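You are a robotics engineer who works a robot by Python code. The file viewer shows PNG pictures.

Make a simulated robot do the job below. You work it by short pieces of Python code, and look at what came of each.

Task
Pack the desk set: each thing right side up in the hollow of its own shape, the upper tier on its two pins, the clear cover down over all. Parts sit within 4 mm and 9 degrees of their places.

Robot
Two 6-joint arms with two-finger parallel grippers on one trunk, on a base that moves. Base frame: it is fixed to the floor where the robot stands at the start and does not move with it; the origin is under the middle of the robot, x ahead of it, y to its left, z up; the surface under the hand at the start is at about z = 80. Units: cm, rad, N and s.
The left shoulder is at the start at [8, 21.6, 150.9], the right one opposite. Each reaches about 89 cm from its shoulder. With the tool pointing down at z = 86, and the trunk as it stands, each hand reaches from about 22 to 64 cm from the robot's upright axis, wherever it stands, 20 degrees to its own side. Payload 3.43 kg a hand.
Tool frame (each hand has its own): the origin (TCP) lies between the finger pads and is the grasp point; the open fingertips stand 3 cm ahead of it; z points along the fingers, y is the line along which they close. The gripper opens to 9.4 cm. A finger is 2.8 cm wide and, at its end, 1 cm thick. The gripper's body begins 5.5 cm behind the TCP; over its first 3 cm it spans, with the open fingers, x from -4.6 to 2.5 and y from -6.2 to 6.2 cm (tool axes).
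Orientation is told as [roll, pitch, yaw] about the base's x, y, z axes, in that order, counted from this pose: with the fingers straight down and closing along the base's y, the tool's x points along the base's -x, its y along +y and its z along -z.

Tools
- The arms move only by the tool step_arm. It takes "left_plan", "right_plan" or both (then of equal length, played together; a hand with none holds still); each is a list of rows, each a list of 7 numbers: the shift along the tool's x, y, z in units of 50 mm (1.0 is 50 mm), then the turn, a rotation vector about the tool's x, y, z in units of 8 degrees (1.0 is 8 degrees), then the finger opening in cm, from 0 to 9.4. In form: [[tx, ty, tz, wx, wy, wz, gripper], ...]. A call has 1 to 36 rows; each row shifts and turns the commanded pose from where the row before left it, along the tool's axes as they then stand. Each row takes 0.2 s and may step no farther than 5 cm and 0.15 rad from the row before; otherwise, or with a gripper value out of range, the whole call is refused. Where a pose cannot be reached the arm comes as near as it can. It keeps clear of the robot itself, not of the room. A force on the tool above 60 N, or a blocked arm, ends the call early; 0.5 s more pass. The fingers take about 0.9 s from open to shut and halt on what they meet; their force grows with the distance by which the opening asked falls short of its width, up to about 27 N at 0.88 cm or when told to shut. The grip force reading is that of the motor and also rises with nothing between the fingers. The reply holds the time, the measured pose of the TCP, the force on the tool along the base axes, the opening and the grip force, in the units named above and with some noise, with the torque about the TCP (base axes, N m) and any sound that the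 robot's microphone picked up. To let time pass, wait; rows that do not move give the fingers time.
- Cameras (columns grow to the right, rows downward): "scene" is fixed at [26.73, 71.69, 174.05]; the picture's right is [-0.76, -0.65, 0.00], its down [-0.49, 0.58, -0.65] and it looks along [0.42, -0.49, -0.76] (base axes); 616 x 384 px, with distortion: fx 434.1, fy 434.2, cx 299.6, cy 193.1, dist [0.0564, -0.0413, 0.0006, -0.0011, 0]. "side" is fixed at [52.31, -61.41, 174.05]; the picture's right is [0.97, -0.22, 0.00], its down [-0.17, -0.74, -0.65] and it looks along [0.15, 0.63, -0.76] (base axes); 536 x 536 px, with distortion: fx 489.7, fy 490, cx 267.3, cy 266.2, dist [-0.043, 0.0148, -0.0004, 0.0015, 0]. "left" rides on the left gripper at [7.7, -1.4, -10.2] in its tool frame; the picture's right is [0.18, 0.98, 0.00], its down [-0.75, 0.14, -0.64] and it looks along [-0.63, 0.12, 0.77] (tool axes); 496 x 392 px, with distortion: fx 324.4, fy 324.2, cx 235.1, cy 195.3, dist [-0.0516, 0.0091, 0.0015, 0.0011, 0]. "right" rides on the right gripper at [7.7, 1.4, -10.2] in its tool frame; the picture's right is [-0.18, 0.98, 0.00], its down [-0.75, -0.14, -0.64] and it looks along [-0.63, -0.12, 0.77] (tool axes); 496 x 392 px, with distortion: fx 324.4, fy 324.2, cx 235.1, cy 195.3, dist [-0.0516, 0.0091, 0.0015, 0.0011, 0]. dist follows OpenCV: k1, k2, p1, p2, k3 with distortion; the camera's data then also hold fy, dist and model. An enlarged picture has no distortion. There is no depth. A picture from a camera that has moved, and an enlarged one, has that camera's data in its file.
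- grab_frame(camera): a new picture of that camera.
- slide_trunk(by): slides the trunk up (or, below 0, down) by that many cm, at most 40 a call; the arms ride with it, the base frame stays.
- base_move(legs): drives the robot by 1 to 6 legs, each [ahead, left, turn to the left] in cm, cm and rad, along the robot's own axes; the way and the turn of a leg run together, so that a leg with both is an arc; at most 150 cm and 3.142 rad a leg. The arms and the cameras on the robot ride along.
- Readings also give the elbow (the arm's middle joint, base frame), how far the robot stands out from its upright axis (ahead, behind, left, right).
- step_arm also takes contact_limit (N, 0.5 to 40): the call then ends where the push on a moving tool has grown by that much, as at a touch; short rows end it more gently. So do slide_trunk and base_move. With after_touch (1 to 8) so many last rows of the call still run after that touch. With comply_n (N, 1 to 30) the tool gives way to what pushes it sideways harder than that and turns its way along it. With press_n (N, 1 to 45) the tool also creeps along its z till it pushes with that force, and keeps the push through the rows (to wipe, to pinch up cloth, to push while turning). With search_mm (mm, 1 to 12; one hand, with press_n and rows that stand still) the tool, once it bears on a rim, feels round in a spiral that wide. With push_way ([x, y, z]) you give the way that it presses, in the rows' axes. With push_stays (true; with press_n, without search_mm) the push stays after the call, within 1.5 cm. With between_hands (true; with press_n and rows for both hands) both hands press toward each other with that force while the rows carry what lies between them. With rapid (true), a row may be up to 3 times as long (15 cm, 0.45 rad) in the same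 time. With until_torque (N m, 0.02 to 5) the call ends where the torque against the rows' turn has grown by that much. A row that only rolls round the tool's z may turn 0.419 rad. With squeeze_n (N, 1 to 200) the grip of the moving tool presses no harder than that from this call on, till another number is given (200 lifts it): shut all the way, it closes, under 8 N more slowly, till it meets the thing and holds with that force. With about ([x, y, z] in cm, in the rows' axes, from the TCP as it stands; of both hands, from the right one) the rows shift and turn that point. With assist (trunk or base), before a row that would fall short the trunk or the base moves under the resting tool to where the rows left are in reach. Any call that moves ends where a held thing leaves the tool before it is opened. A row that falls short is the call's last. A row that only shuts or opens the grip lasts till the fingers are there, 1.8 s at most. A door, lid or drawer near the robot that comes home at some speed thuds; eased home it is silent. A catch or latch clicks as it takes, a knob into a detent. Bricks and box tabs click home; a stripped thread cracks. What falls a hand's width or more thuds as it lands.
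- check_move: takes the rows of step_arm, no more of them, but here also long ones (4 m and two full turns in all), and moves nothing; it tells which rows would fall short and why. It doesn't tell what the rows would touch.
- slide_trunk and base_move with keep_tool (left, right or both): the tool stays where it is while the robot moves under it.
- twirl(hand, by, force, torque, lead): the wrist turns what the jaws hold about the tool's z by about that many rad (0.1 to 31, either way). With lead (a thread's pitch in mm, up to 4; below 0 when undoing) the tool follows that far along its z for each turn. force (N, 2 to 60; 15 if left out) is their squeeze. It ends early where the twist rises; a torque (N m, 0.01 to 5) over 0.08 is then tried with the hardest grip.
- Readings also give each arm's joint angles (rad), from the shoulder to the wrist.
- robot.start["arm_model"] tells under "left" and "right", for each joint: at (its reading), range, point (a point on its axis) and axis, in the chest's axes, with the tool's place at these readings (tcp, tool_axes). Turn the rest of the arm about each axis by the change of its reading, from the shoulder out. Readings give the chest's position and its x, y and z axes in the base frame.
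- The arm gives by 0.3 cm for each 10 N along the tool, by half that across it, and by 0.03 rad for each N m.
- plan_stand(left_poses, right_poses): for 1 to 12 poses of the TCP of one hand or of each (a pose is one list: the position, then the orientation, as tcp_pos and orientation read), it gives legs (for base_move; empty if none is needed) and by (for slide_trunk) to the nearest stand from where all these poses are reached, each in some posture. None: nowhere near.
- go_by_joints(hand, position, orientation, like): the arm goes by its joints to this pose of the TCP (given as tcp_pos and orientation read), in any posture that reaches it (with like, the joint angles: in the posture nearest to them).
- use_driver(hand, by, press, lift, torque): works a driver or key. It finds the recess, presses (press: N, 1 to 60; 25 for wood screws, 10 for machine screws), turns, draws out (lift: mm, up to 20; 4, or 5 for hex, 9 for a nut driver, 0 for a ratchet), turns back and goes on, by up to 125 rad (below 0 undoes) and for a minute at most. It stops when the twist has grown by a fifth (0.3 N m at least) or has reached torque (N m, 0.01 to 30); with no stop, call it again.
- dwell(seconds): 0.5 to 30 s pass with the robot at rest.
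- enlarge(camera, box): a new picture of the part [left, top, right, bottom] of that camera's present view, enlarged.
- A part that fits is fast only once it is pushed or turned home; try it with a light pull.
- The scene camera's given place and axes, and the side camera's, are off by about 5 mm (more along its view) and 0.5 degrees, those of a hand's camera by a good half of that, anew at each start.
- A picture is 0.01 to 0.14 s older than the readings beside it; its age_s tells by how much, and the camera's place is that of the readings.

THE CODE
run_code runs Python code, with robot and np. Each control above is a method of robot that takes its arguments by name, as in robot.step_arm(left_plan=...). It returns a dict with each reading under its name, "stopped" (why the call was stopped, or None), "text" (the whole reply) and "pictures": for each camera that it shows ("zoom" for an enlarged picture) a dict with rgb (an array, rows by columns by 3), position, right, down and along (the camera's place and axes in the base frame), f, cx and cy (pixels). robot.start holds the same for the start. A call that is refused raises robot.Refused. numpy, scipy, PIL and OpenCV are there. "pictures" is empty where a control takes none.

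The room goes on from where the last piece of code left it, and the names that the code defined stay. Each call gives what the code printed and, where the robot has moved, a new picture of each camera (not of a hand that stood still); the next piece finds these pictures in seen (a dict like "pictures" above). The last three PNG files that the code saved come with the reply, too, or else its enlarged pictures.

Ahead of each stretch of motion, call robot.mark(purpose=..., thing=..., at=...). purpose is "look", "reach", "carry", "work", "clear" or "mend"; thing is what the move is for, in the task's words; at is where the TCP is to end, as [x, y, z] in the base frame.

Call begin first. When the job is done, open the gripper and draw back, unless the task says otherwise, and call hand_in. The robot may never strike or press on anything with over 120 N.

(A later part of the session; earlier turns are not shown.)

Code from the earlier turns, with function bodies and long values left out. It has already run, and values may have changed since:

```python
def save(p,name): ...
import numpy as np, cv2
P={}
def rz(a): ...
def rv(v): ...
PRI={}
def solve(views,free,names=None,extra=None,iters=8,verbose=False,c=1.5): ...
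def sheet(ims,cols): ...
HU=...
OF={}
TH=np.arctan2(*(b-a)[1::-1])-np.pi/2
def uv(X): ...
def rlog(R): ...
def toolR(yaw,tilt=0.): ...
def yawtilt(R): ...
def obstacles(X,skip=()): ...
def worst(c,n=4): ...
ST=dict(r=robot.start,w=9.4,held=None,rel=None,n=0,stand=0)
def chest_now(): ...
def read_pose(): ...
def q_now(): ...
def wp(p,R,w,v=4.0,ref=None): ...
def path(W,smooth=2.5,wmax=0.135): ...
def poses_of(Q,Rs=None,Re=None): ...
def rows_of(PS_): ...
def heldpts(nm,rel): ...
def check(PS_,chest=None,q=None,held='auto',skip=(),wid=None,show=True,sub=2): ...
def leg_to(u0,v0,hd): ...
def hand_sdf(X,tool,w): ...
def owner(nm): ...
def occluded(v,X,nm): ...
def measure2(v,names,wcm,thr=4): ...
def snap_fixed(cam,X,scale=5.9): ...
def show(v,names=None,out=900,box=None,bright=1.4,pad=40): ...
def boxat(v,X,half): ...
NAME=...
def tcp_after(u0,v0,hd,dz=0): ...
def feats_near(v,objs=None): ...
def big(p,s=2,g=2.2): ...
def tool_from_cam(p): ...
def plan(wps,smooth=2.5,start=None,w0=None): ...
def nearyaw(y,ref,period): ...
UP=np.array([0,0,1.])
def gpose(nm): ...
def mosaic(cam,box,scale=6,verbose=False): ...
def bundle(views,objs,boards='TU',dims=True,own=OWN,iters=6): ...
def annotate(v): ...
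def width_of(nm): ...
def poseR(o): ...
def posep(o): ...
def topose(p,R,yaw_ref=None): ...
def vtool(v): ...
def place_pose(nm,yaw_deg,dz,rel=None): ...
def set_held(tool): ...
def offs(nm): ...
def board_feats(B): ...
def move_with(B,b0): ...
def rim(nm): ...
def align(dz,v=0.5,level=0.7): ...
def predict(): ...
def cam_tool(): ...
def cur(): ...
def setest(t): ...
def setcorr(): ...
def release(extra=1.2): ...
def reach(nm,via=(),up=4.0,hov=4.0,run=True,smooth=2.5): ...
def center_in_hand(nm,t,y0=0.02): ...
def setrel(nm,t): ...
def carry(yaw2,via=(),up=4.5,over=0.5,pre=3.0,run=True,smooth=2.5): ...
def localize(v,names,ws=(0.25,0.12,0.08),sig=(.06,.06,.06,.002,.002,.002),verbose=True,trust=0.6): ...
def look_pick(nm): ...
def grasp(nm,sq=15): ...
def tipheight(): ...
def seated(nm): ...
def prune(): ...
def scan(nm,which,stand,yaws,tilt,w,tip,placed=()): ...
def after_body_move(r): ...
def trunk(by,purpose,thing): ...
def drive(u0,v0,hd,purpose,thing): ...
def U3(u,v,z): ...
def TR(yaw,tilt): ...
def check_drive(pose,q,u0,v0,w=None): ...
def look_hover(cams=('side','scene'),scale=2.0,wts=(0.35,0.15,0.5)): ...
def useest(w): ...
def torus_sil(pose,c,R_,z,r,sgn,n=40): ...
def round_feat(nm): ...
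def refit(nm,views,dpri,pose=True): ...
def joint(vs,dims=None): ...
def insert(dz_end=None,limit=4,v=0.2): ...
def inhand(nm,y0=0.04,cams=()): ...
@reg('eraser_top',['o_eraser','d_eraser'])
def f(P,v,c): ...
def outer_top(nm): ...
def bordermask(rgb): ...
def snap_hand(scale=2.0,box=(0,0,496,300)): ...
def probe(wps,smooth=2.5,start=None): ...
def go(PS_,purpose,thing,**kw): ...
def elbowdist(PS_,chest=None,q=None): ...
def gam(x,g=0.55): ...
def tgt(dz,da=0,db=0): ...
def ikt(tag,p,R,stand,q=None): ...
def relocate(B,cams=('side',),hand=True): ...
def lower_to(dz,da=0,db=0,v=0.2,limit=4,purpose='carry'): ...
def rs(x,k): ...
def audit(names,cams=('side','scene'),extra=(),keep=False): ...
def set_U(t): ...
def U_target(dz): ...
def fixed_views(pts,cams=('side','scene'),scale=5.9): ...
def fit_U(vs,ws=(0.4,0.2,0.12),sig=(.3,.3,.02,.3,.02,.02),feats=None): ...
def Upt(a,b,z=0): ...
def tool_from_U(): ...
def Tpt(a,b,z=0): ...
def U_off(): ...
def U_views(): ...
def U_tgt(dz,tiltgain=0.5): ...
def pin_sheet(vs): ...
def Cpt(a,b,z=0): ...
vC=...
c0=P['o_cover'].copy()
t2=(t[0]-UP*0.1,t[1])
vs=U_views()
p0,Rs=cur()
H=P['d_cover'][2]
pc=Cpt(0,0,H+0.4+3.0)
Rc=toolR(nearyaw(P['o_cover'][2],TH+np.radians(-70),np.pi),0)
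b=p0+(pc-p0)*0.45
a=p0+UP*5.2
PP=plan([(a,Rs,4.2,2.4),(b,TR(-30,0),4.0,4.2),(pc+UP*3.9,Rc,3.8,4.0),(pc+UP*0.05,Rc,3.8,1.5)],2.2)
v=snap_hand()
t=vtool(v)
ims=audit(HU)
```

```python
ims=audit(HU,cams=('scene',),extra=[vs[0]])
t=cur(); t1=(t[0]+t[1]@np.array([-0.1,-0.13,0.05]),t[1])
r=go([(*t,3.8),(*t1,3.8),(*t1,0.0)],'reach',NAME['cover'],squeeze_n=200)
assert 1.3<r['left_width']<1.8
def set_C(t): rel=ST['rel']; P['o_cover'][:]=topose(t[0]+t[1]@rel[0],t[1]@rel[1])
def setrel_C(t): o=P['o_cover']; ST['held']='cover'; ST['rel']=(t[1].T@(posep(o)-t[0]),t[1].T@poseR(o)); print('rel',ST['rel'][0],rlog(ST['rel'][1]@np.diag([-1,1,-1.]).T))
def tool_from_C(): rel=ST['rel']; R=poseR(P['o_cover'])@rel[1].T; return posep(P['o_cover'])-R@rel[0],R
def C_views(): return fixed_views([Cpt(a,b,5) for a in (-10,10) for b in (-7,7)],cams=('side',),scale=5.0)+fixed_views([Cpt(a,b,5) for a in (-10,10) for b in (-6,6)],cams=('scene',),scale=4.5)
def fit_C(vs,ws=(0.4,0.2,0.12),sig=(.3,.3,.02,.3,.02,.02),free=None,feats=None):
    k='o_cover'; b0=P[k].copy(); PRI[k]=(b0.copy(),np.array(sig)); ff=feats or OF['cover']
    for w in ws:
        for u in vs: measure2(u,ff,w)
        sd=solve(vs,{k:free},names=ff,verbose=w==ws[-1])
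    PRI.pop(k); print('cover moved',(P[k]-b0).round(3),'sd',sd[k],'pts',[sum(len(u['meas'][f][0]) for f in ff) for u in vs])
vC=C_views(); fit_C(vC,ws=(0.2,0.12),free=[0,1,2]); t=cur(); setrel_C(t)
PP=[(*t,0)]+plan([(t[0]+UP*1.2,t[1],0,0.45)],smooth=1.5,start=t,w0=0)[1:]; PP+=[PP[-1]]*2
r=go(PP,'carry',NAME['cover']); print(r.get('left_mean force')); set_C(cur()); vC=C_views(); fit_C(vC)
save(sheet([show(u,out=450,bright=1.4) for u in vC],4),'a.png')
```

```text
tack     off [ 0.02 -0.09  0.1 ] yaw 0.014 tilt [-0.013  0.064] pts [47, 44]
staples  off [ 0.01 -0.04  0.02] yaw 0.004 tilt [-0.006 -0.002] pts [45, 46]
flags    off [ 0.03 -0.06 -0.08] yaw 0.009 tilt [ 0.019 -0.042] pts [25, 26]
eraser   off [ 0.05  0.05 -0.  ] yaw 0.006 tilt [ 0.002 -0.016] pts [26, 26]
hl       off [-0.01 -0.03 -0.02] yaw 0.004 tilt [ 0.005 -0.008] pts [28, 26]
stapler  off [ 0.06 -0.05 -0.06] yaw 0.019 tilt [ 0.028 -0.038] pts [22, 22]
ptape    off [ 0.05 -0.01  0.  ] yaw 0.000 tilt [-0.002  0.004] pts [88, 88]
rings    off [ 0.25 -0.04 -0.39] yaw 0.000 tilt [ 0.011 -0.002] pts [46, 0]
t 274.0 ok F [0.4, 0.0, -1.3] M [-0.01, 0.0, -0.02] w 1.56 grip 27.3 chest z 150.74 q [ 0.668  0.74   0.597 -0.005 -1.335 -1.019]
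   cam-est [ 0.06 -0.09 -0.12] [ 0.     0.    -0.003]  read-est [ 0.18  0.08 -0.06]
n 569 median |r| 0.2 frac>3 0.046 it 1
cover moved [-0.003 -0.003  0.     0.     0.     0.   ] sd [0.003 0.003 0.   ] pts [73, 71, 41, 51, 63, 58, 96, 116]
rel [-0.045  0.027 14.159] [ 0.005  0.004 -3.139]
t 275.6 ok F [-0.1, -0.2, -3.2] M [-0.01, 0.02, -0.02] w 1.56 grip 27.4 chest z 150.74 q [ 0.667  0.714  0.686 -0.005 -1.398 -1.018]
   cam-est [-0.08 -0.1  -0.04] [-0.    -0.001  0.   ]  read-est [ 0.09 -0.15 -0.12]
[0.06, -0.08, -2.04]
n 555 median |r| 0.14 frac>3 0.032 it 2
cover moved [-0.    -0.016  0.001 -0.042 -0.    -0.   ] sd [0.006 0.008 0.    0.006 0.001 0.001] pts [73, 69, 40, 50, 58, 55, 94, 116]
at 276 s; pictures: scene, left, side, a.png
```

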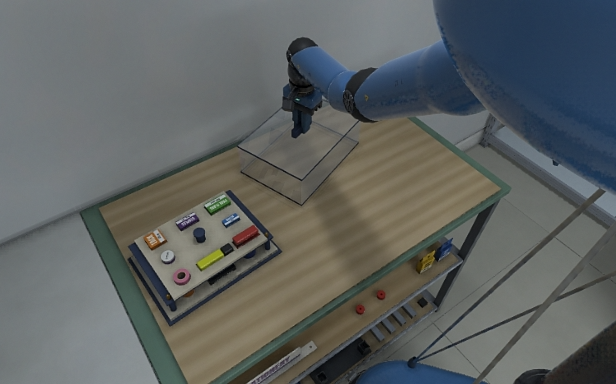

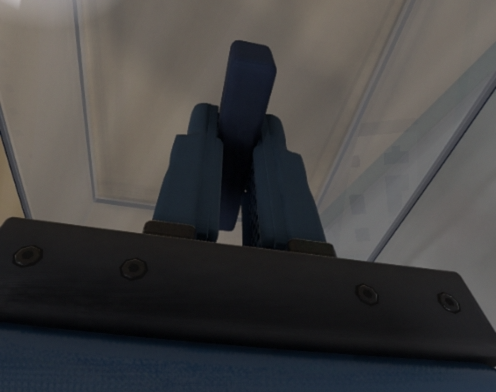

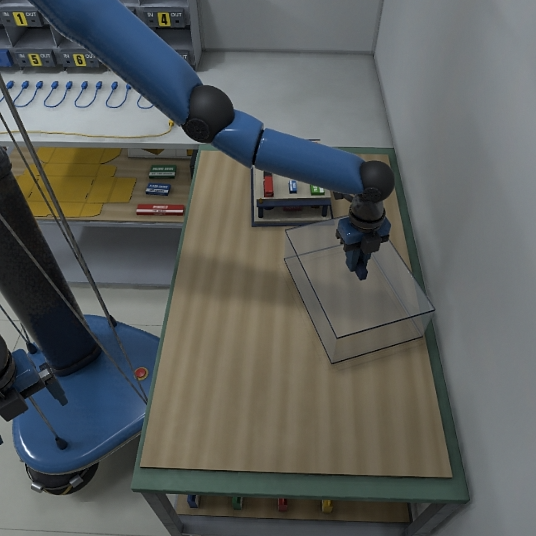

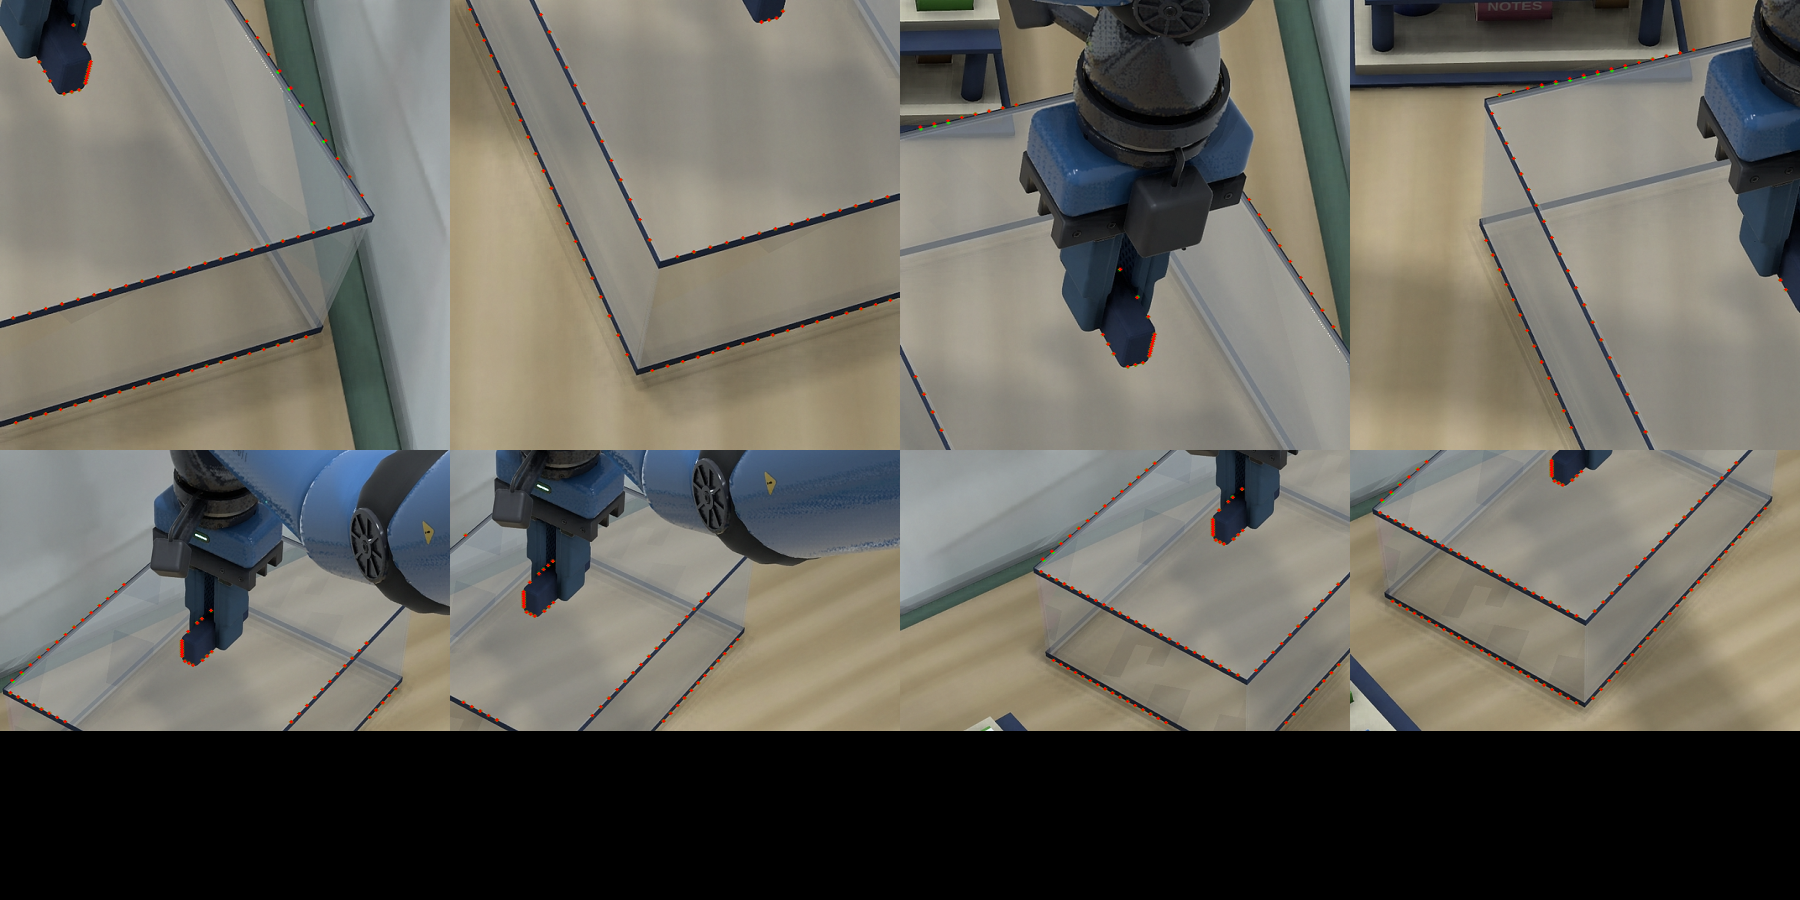

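```python
setest(tool_from_C())
def C_target(dz):
    rel=ST['rel']; yaw=nearyaw(P['T'][2]+np.pi/2,P['o_cover'][2],np.pi); X=posep(P['T'])+UP*(dz-P['Tdim'][4]); R=rz(yaw)@rel[1].T
    return X-R@rel[0],R
p0,Rs=cur(); zb0=P['o_cover'][3]; p,R=C_target(89.2-81.4); ztop=p0[2]+92.4-zb0; print(uv(p),p[2],ztop)
Rm=rv(rlog(R@Rs.T)*0.12)@Rs
a=p0+UP*4; b=p0+(p-p0)*0.13; b[2]=ztop; c=p.copy(); c[2]=ztop
PP=plan([(a,Rs,0,2.2),(b,Rm,0,2.8),(c,R,0,3.2),(p,R,0,1.2)],smooth=2.6); q,best,mm,e=check(PP,skip=('cover','handle')); print(elbowdist(PP)); print(robot.check_move(left_plan=rows_of(PP))['text'][:300])
print(np.array([np.r_[uv(x[0]),x[0][2]-ztop+92.4] for x in PP]).round(1).T); print(worst(best,12))
```

```text
[69.096 61.371] 103.36052147001757 106.5585435700057
rows 22, ik err 0.00, joint margin 0.07 (j4,row 14), max dq/row 0.13 | held:knob -0.83@20, held:stapler -0.74@22, held:rings -0.28@22, held:ptape -0.09@22, held:hl 0.10@22, held:flags 0.11@22, held:tack 0.12@22
[47.6 47.2 46.6 45.9 45.2 44.7 44.  43.3 42.6 42.  41.5 41.2 41.  40.9 40.9 41.1 41.4 41.6 41.6 41.4 41.3 41.3]
every row is in reach
[[83.1 83.1 83.1 83.  82.6 82.  81.3 80.5 79.5 78.4 77.4 76.3 75.3 74.2 73.2 72.1 71.1 70.1 69.3 69.1 69.1 69.1 69.1]
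 [22.3 22.3 22.3 22.6 23.6 25.2 27.1 29.5 32.4 35.3 38.2 41.2 44.1 47.  49.9 52.8 55.8 58.6 60.7 61.4 61.4 61.4 61.4]
 [82.1 82.4 83.6 85.6 87.7 89.8 91.5 92.3 92.4 92.4 92.4 92.4 92.4 92.4 92.4 92.4 92.4 92.4 92.  91.1 90.  89.4 89.2]]
Traceback (most recent call last):
  File "code138", line 9, in <module>
    print(np.array([np.r_[uv(x[0]),x[0][2]-ztop+92.4] for x in PP]).round(1).T); print(worst(best,12))
                                                                                       ~~~~~^^^^^^^^^
TypeError: must be real number, not tuple
at 276 s; pictures: scene, side
```

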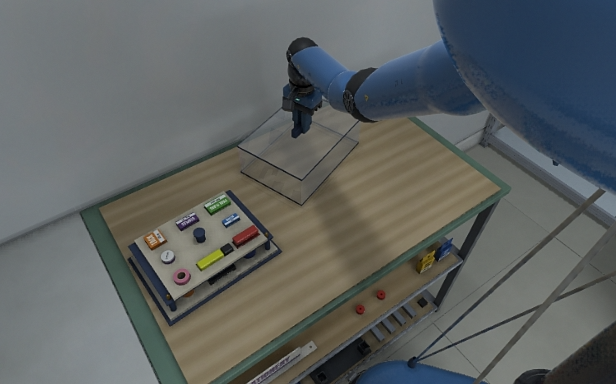

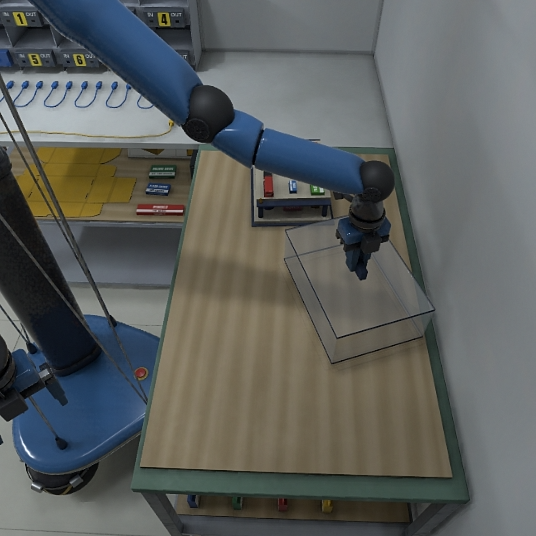

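```python
_heldpts=heldpts
def heldpts(nm,rel):
    if nm!='cover': return _heldpts(nm,rel)
    L,W,H=P['d_cover'][:3]; pts=[]
    for th in (0,0.3):
        a,b=L/2-th,W/2-th
        ring=[(x,s*b) for x in np.linspace(-a,a,45) for s in (1,-1)]+[(s*a,y) for y in np.linspace(-b,b,33) for s in (1,-1)]
        pts+=[(x,y,z) for x,y in ring for z in ((0,1,2.5,4,6,8,H) if th else (0,5,H))]
    pts+=[(x,y,H-0.3) for x in np.linspace(-14,14,15) for y in np.linspace(-10,10,11)]
    return np.array(pts)@rel[1].T+rel[0]
q,best,mm,e=check(PP,skip=('cover','handle')); print(sorted((round(v[0],2),v[1],k) for k,v in best.items())[:14])
```

```text
rows 22, ik err 0.00, joint margin 0.07 (j4,row 14), max dq/row 0.13 | held:knob 1.24@13, held:table 1.30@1, held:U 1.32@22, held:post 1.35@22, held:tack 2.14@22, held:flags 2.35@22, held:ptape 2.43@22
[(np.float64(1.24), 13, 'held:knob'), (np.float64(1.3), 1, 'held:table'), (np.float64(1.32), 22, 'held:U'), (np.float64(1.35), 22, 'held:post'), (np.float64(2.14), 22, 'held:tack'), (np.float64(2.35), 22, 'held:flags'), (np.float64(2.43), 22, 'held:ptape'), (np.float64(2.45), 12, 'held:stapler'), (np.float64(2.77), 22, 'held:staples'), (np.float64(2.92), 16, 'held:rings'), (np.float64(3.07), 22, 'held:hl'), (np.float64(3.32), 11, 'held:eraser'), (np.float64(3.72), 1, 'held:wall'), (np.float64(4.38), 22, 'held:stamp')]
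at 276 s; pictures: none, as the robot has not moved
```

```python
r=go(PP,'carry',NAME['cover']); set_C(cur())
def C_off():
    Rt=poseR(P['T']); X=posep(P['T'])-UP*P['Tdim'][4]; d=Rt.T@(posep(P['o_cover'])-X); dy=nearyaw(P['o_cover'][2]-P['T'][2]-np.pi/2,0,np.pi)
    L,W=P['d_cover'][:2]; zc=[Cpt(a*L/2,b*W/2)[2]-X[2] for a in (1,-1) for b in (1,-1)]
    print('cover vs tray',d.round(3),'yaw %.4f'%dy,'tilt',P['o_cover'][4:].round(4),'corner heights',np.round(zc,2)); return d,dy
vC=C_views(); fit_C(vC); C_off(); save(sheet([show(u,out=450,bright=1.4) for u in vC],4),'a.png')
```

```text
t 280.2 ok F [-0.2, 0.5, -2.5] M [0.0, -0.02, -0.03] w 1.56 grip 26.7 chest z 150.74 q [ 1.452  0.436  1.386  0.002 -1.819 -2.087]
   cam-est [ 0.17  0.05 -0.17] [-0.002  0.    -0.006]  read-est [ 0.3   0.14 -0.13]
n 499 median |r| 0.28 frac>3 0.002 it 6
cover moved [ 0.149  0.025 -0.002 -0.086 -0.003 -0.001] sd [0.008 0.009 0.001 0.006 0.001 0.001] pts [77, 74, 78, 73, 40, 41, 65, 51]
cover vs tray [0.141 0.053 7.714] yaw -0.0019 tilt [-0.003 -0.001] corner heights [7.67 7.69 7.74 7.76]
at 280 s; pictures: scene, left, side, a.png
```

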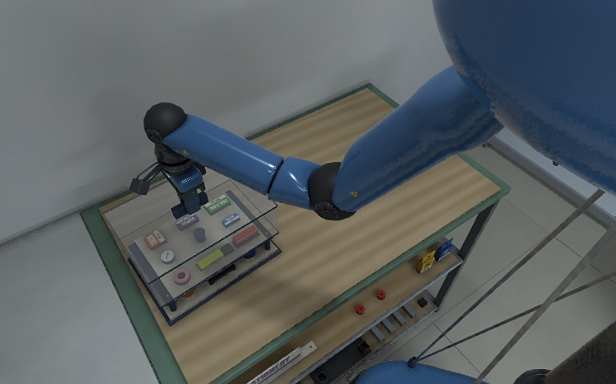

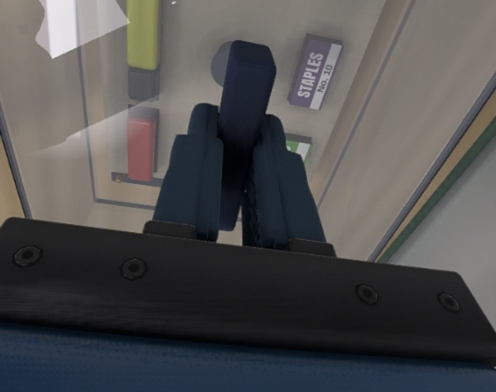

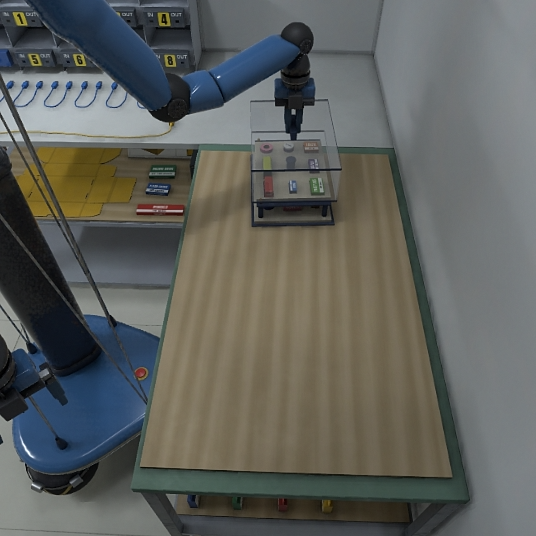

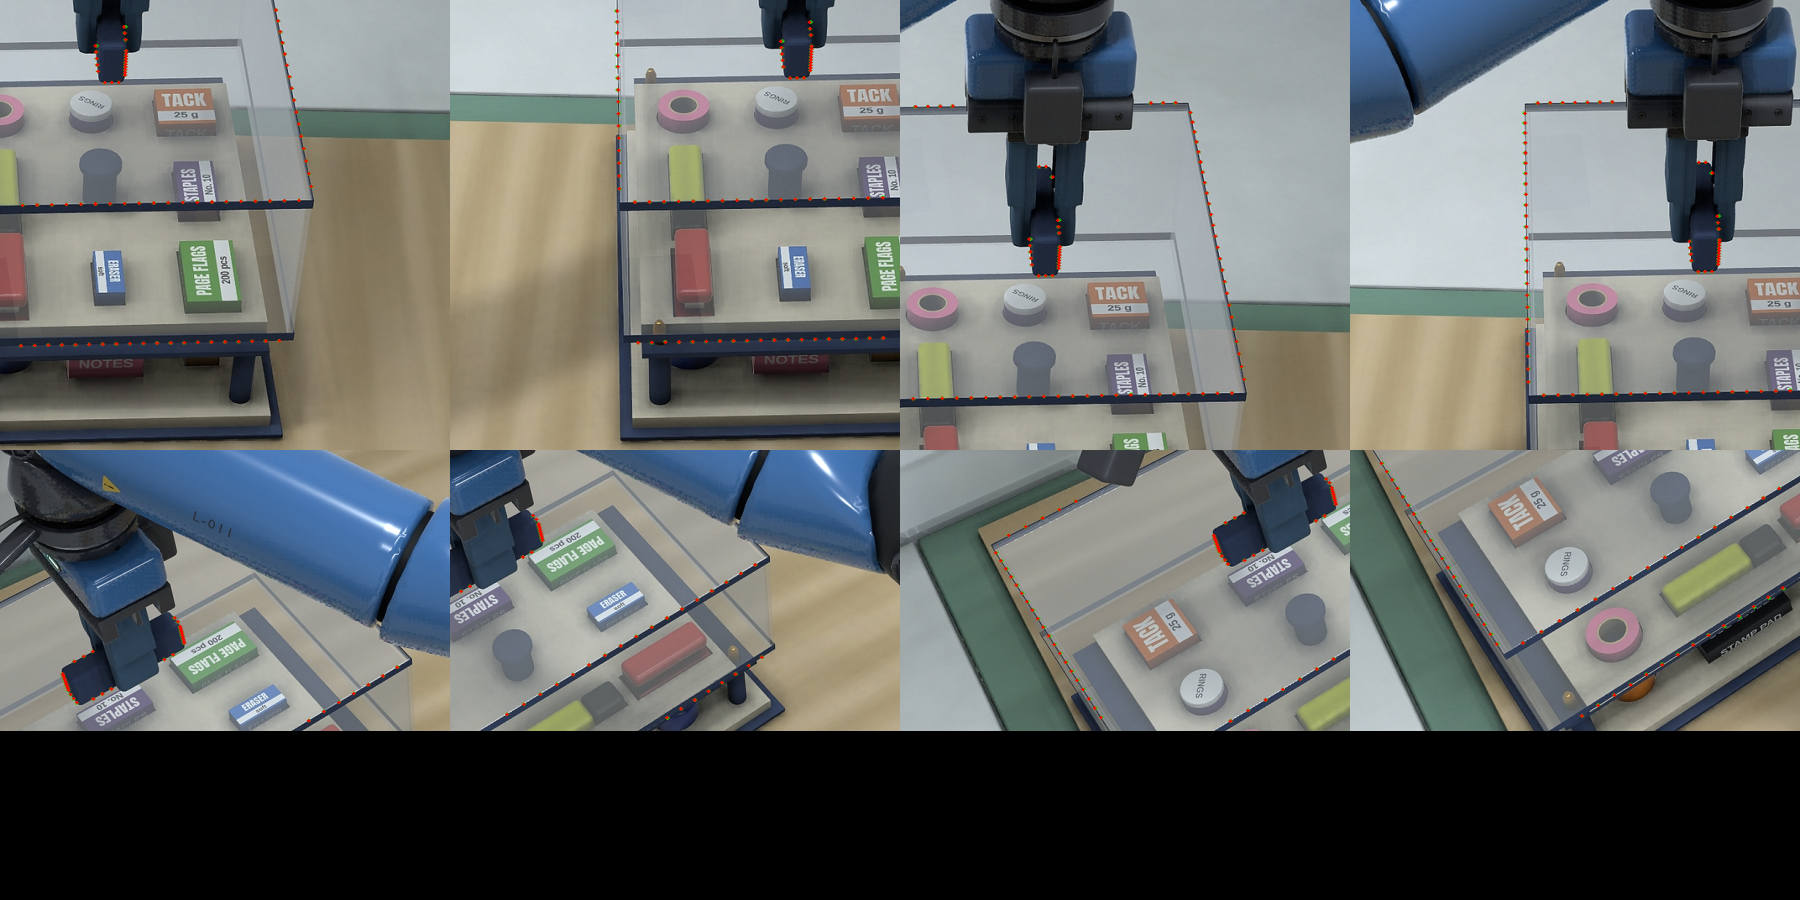

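```python
setest(tool_from_C()); t=cur()
def C_tgt(dz,gain=0.0,yawgain=0.0):
    t=cur(); p,R=C_target(dz); e=rlog(R@t[1].T); e[:2]*=gain; e[2]*=yawgain; R2=rv(e)@t[1]; return p+(R-R2)@ST['rel'][0],R2
PP=plan([(*C_tgt(6.6),0,0.48),(*C_tgt(1.3),0,0.48)],smooth=1.0,start=t); print(len(PP))
r=go(PP,'carry',NAME['cover'],contact_limit=3); set_C(cur())
vC=C_views(); fit_C(vC); C_off(); save(sheet([show(u,out=600,bright=1.4) for u in (vC[0],vC[1],vC[5],vC[7])],2),'a.png')
```

```text
16
t 283.5 ok F [0.2, 0.1, -2.6] M [0.01, 0.02, 0.0] w 1.56 grip 26.9 chest z 150.74 q [ 1.454  0.424  1.204  0.002 -1.625 -2.089]
   cam-est [0.13 0.07 0.09] [ 0.002  0.001 -0.   ]  read-est [ 0.07  0.1  -0.08]
n 536 median |r| 0.27 frac>3 0.013 it 2
cover moved [-0.008  0.037  0.     0.001  0.    -0.001] sd [0.008 0.009 0.001 0.006 0.001 0.001] pts [82, 78, 85, 80, 44, 48, 64, 55]
cover vs tray [-0.015  0.034  1.301] yaw -0.0014 tilt [-0.003 -0.002] corner heights [1.24 1.3  1.31 1.36]
at 284 s; pictures: scene, left, side, a.png
```

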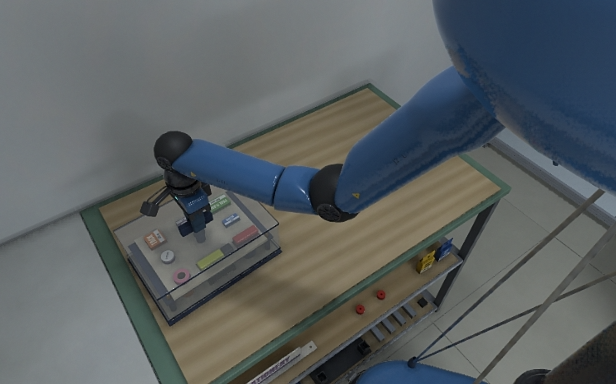

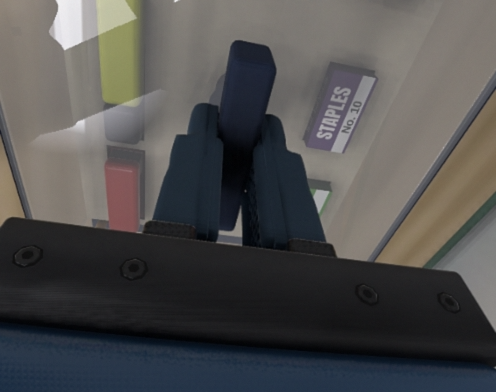

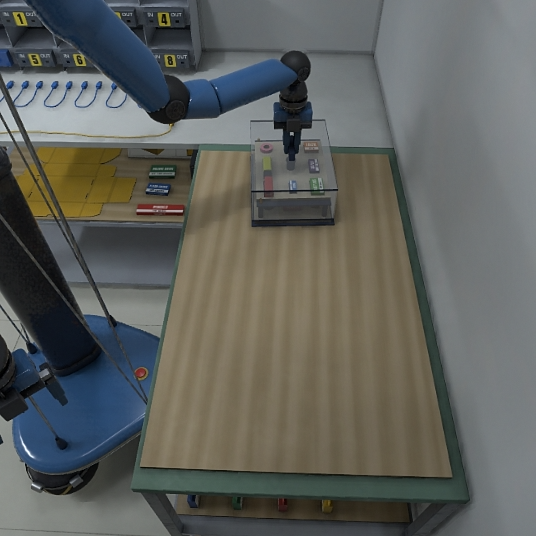

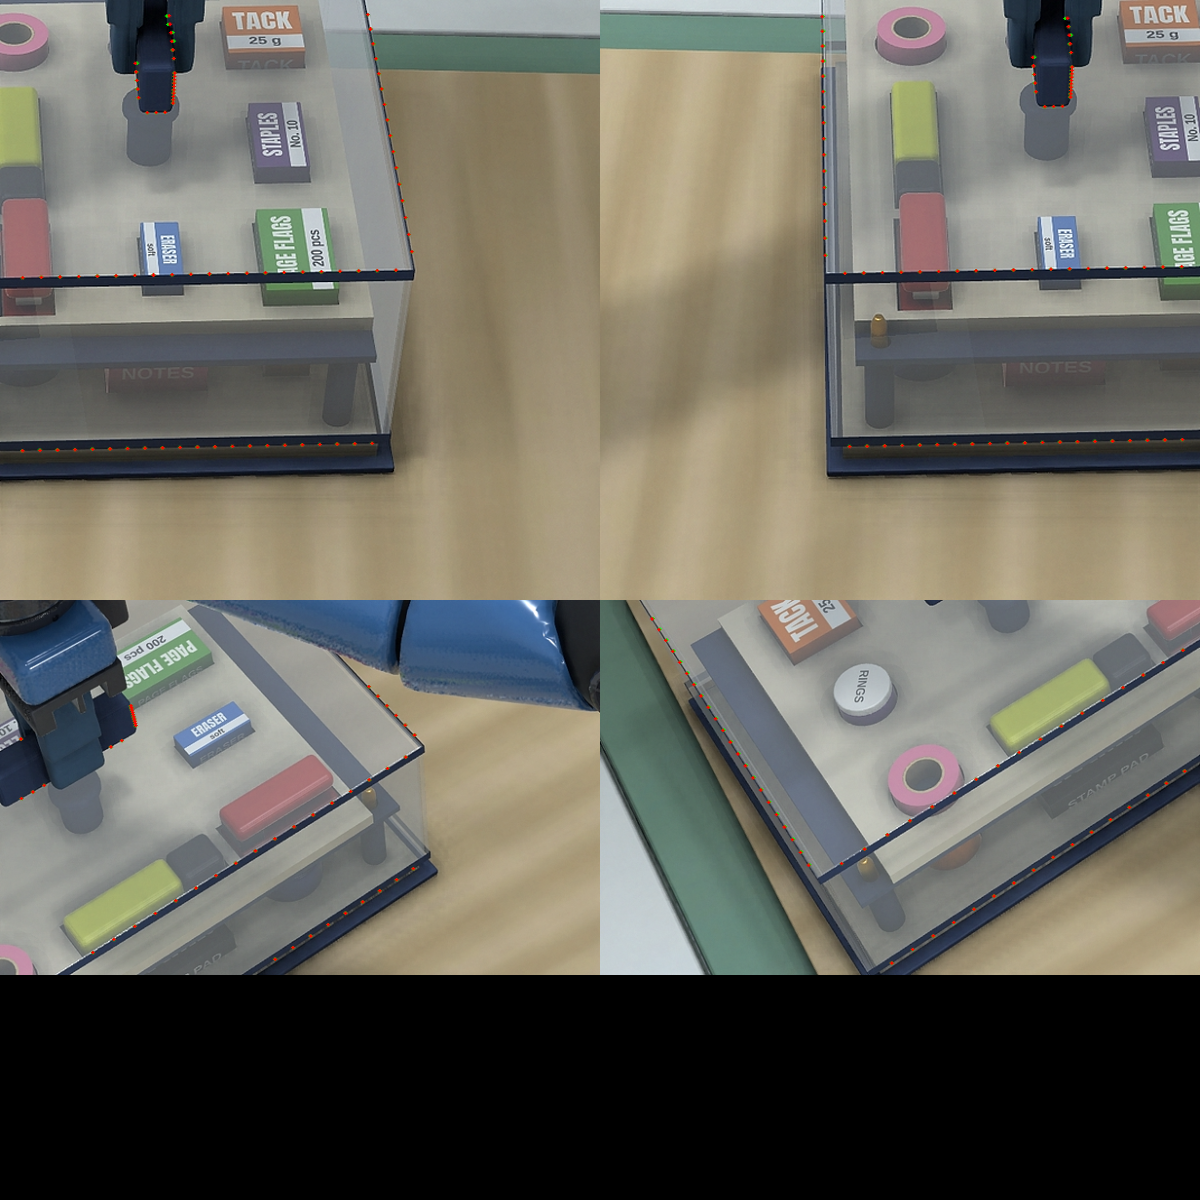

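```python
setest(tool_from_C()); t=cur()
PP=plan([(t[0]-UP*1.45,t[1],0,0.25)],smooth=0.6,start=t)
r=go(PP,'carry',NAME['cover'],contact_limit=5); set_C(cur())
vC=C_views(); fit_C(vC,ws=(0.5,0.25,0.12),sig=(.3,.3,.02,1,.02,.02)); C_off(); save(sheet([show(u,out=600,bright=1.4) for u in (vC[0],vC[1],vC[5],vC[7])],2),'a.png')
```

```text
t 285.2 ok F [1.1, -0.4, 0.6] M [-0.01, 0.18, -0.01] w 1.56 grip 26.8 chest z 150.73 q [ 1.452  0.433  1.148  0.    -1.578 -2.087]
   cam-est [ 0.14 -0.01 -0.02] [ 0.004  0.004 -0.004]  read-est [0.19 0.07 0.08]
n 518 median |r| 0.26 frac>3 0.014 it 3
cover moved [0.033 0.036 0.001 0.155 0.003 0.003] sd [0.009 0.009 0.001 0.006 0.001 0.001] pts [79, 76, 80, 74, 46, 49, 64, 50]
cover vs tray [0.01  0.076 0.007] yaw -0.0005 tilt [0.    0.001] corner heights [ 0.02  0.    0.01 -0.  ]
at 285 s; pictures: scene, left, side, a.png
```

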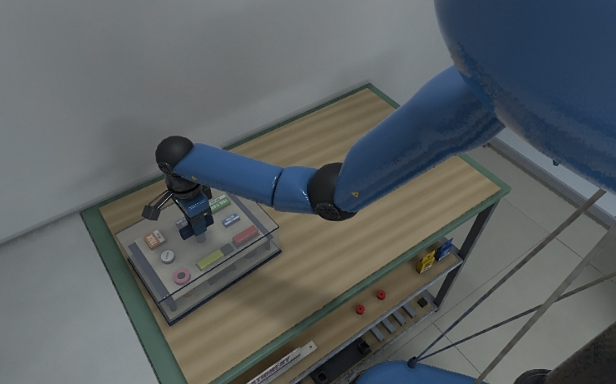

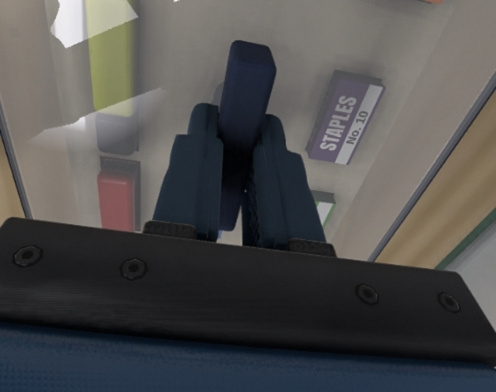

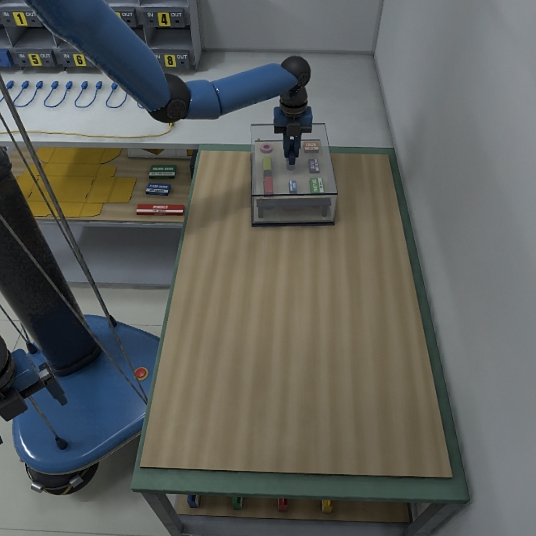

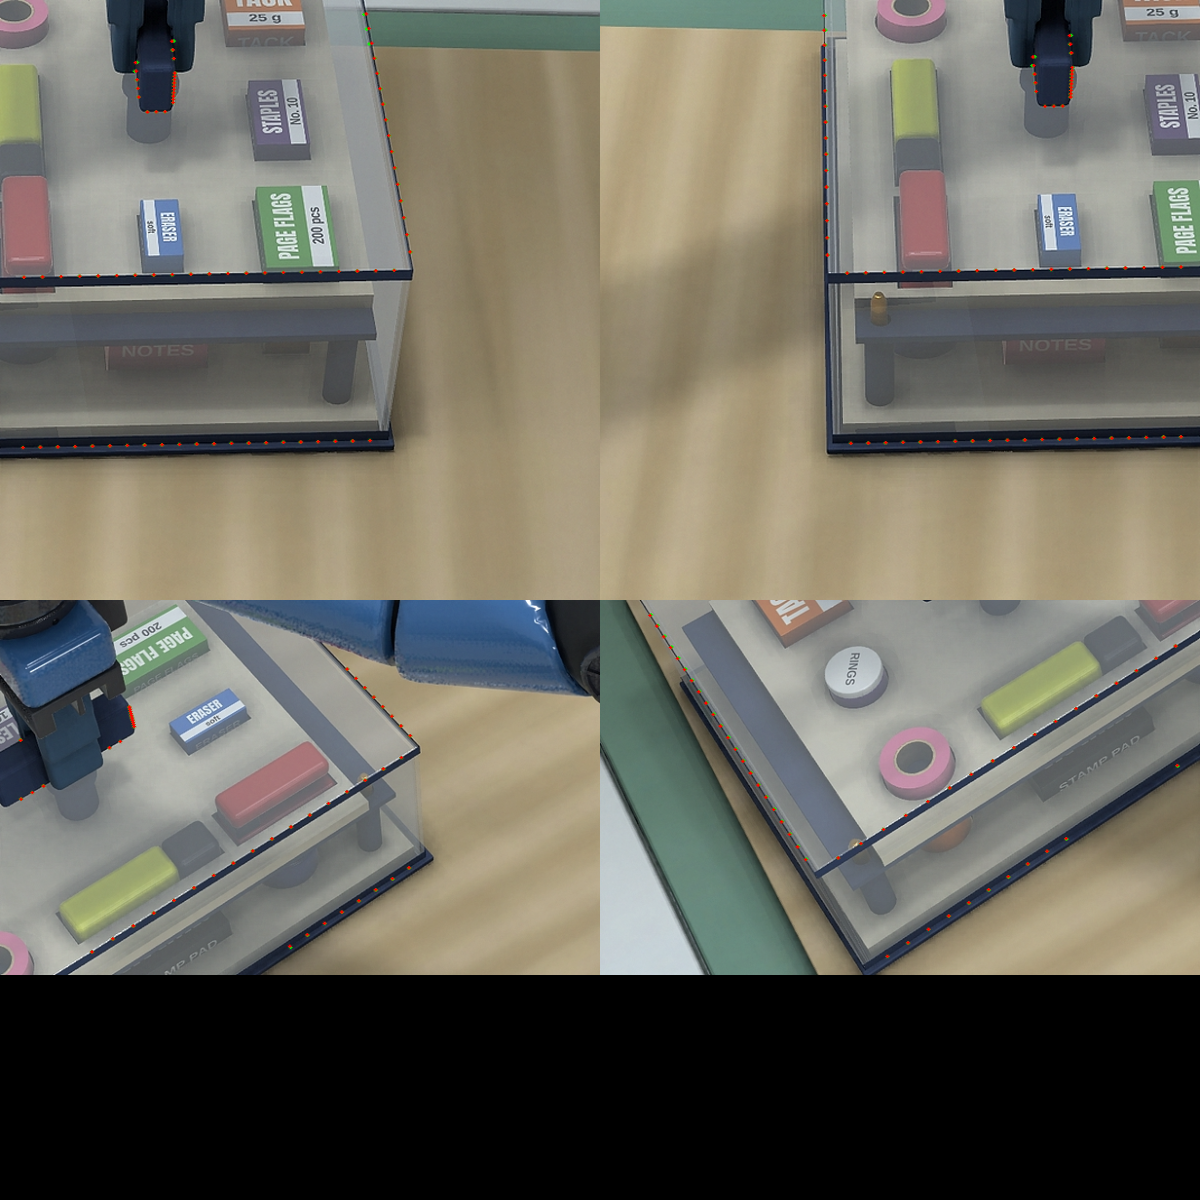

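```python
t=cur(); ST['held']=None; ST['rel']=None
PP=[(*t,0),(*t,4.5)]+plan([(t[0]+UP*6.5,t[1],6.5,2.4),(U3(61,42,103.5),t[1],9.4,4.0)],smooth=2.4,start=t,w0=4.5)[1:]
q,best,mm,e=check(PP); print(elbowdist(PP)); assert e<0.05 and mm[0]>0.02 and all(v[0]>0.3 or v[1]<=2 for v in best.values())
r=go(PP,'clear',NAME['cover'])
vC=C_views(); fit_C(vC,ws=(0.25,0.12)); C_off()
vs=U_views(); fit_U(vs,ws=(0.2,0.12)); D=U_off()
a=robot.enlarge(camera='side',box=[238,120,348,230])['pictures']['zoom']['rgb']
b=robot.enlarge(camera='scene',box=[100,170,300,335])['pictures']['zoom']['rgb']
ims=audit(HU); save(sheet(ims,6),'c.png')
save(rs(gam(a,0.8),900/a.shape[0]),'a.png'); save(rs(gam(b,0.8),900/b.shape[0]),'b.png')
```

```text
rows 12, ik err 0.00, joint margin 0.03 (j4,row 12), max dq/row 0.13 | fing:cover 0.27@1, fing:handle 1.33@1, fing:knob 1.46@1, fing:hl 3.81@1, fing:staples 3.91@1, fing:U 4.30@1, fing:stapler 5.06@1
[41.  41.  40.9 40.8 40.3 38.6 36.  33.5 31.  28.8 27.5 27.2]
t 288.8 ok F [-0.5, 0.0, -0.4] M [-0.01, -0.01, 0.01] w 9.31 grip 0.0 chest z 150.73 q [ 1.105  0.017  1.97  -0.005 -1.981 -1.742]
   cam-est [-0.15  0.08 -0.12] [ 0.005  0.002 -0.001]  read-est [ 0.2   0.01 -0.02]
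n 671 median |r| 0.26 frac>3 0.009 it 3
cover moved [-0.012 -0.006 -0.     0.005 -0.    -0.   ] sd [0.009 0.008 0.001 0.006 0.001 0.001] pts [89, 80, 109, 88, 94, 72, 84, 55]
cover vs tray [-0.     0.068  0.012] yaw -0.0006 tilt [0. 0.] corner heights [0.02 0.01 0.01 0.  ]
n 1 median |r| 0.0 frac>3 0.0 it 0
U moved [0. 0. 0. 0. 0. 0.] sd [0.3  0.3  0.02 0.3  0.02 0.02] pts [0, 0, 0, 0, 0]
holes vs pins (+b,-b), far posts [[-0.008, -0.071, 0.002], [0.091, -0.055, -0.013], [-0.01, 0.002, 0.011], [0.089, 0.002, -0.005]] yaw 0.0038 tilt [ 0.001 -0.001]
tack     off [0.01 0.03 0.  ] yaw 0.000 tilt [0. 0.] pts [0, 0]
staples  off [-0.   -0.02  0.  ] yaw -0.000 tilt [0. 0.] pts [0, 0]
flags    off [-0.   -0.05 -0.  ] yaw 0.000 tilt [0. 0.] pts [0, 0]
eraser   off [0.02 0.04 0.  ] yaw -0.004 tilt [0. 0.] pts [0, 0]
hl       off [ 0.02 -0.05 -0.  ] yaw -0.001 tilt [0. 0.] pts [0, 0]
stapler  off [ 0.02 -0.02  0.  ] yaw -0.007 tilt [0. 0.] pts [0, 0]
ptape    off [0.05 0.05 0.  ] yaw 0.000 tilt [0. 0.] pts [0, 0]
rings    off [-0.05  0.05 -0.  ] yaw 0.000 tilt [0. 0.] pts [0, 0]
at 289 s; pictures: scene, left, side, c.png, a.png, b.png
```

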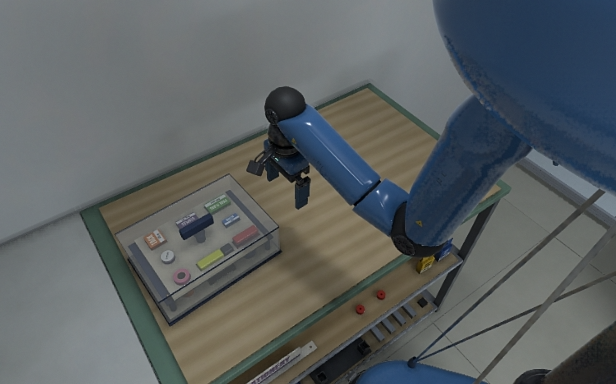

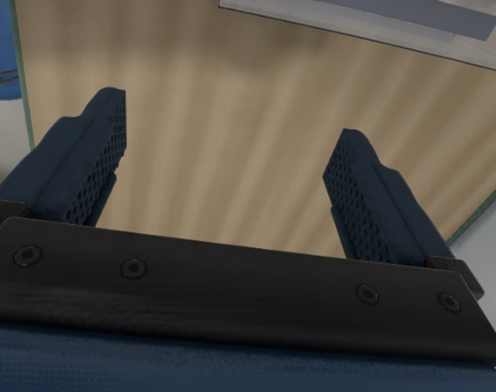

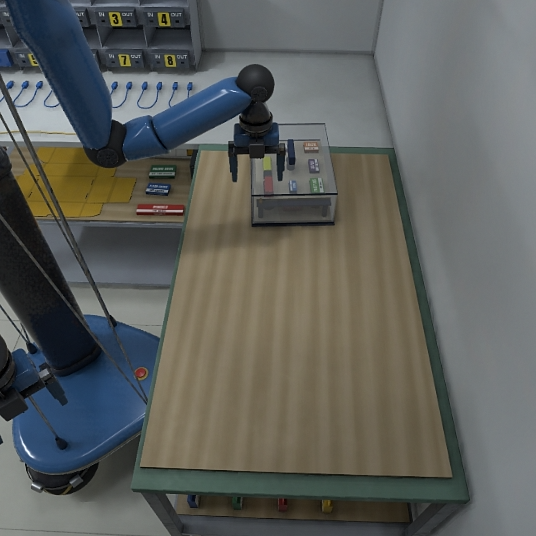

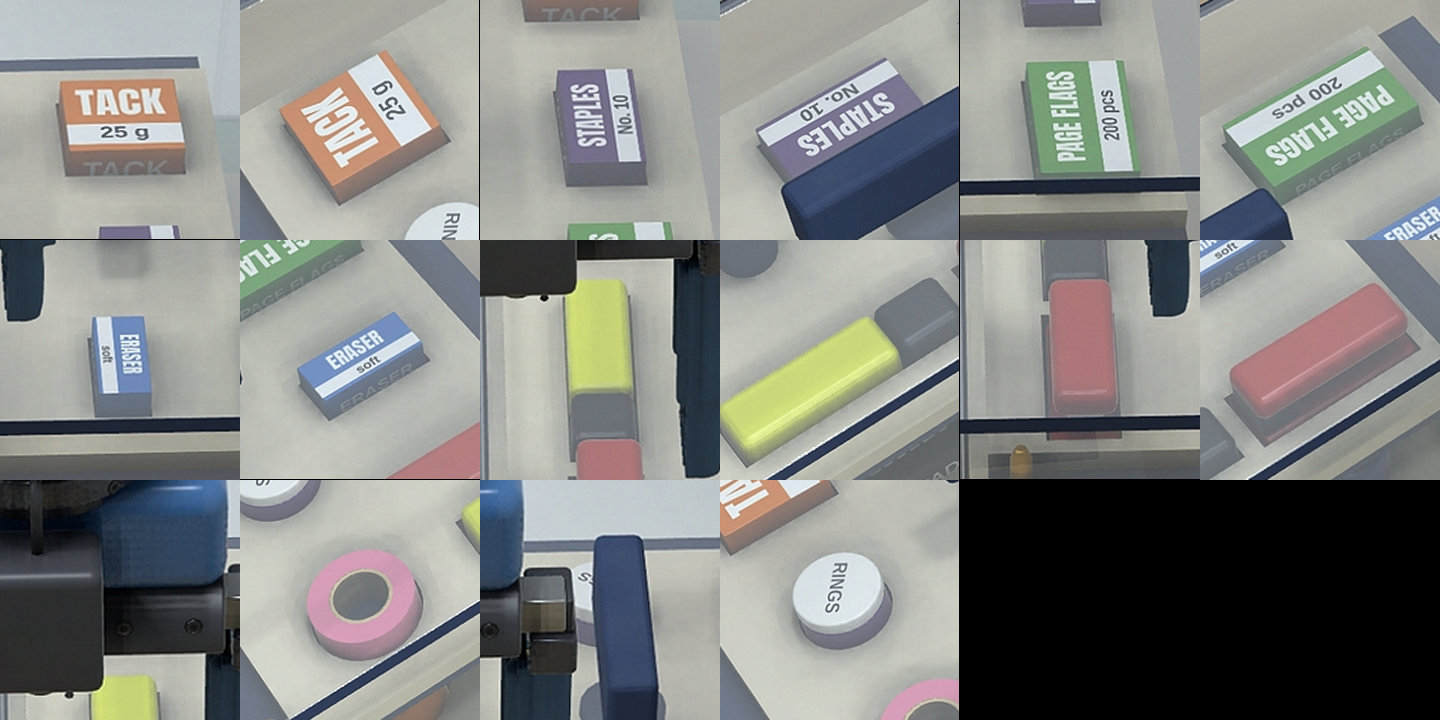

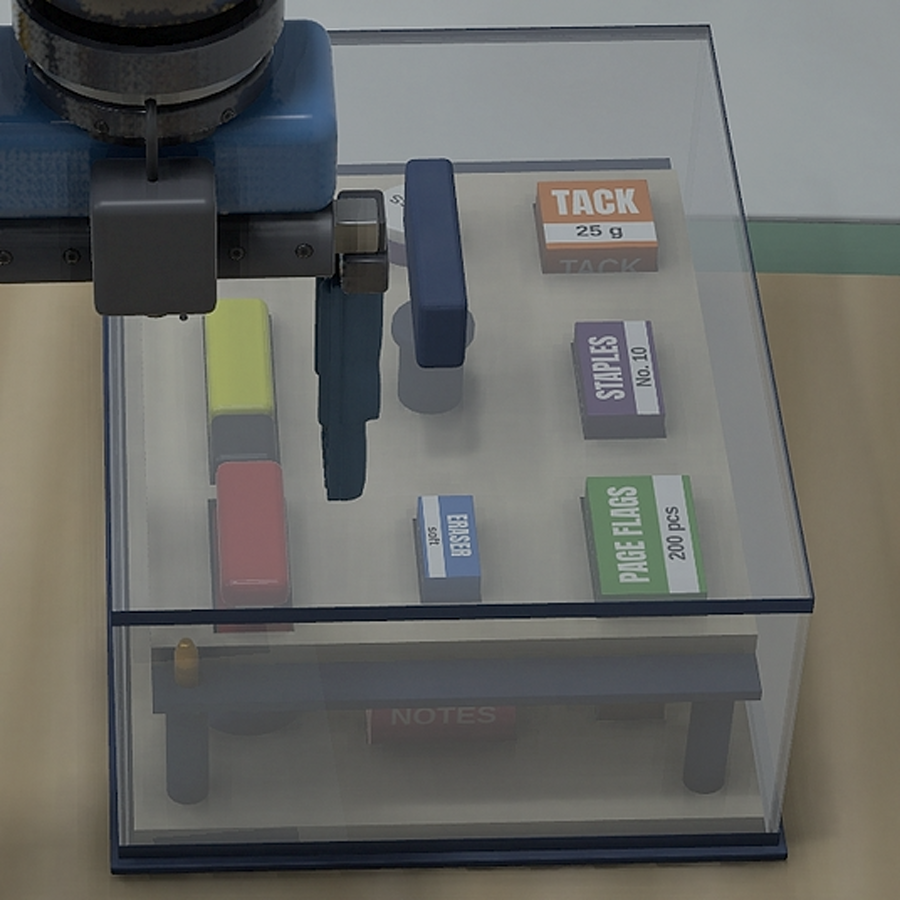

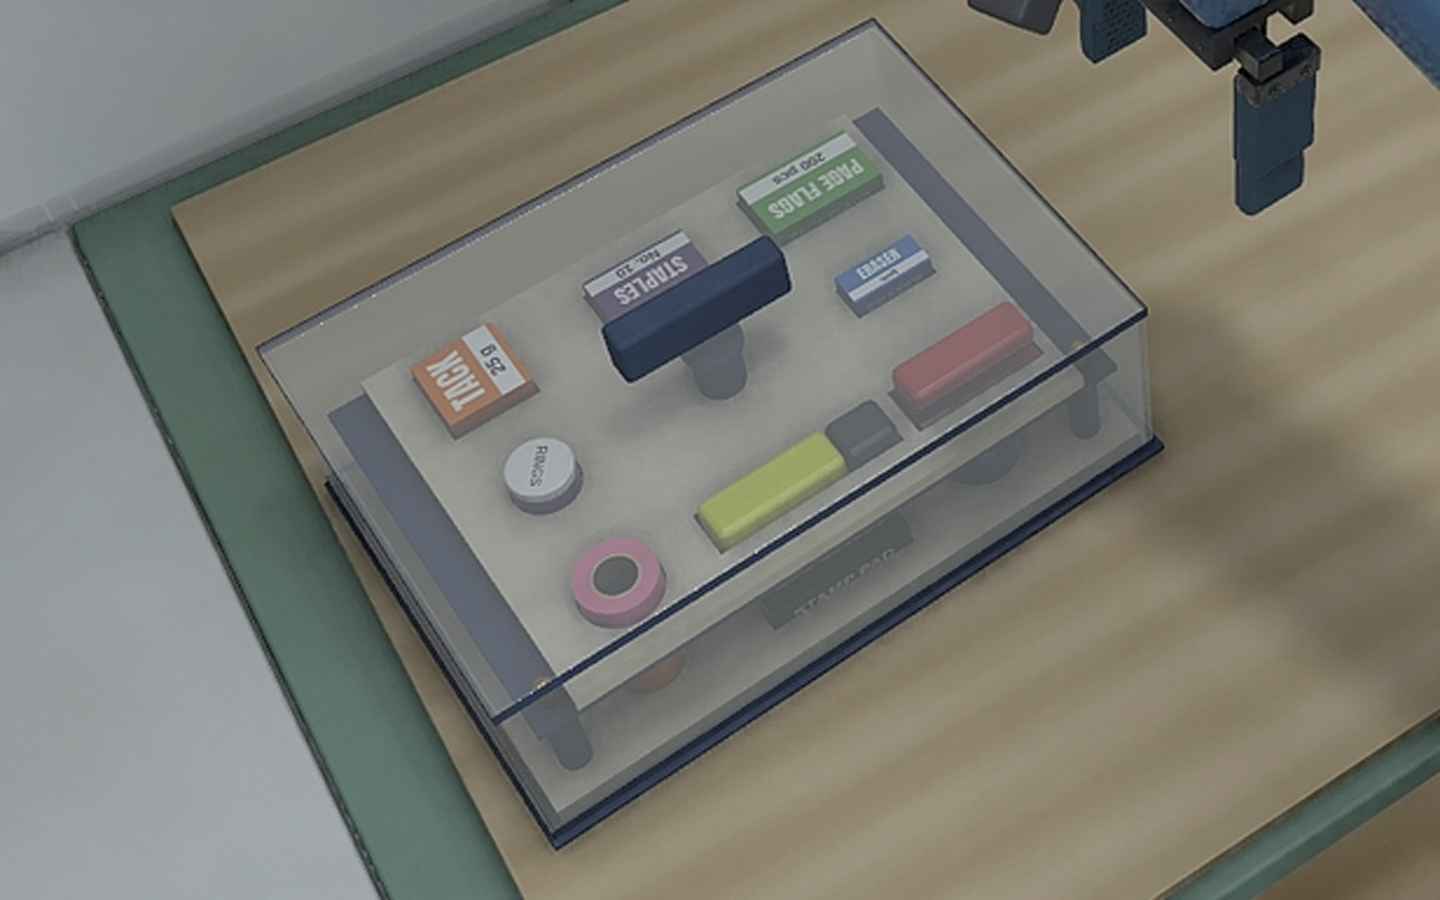

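Request:
hand_in()

```text
Handed in.
```

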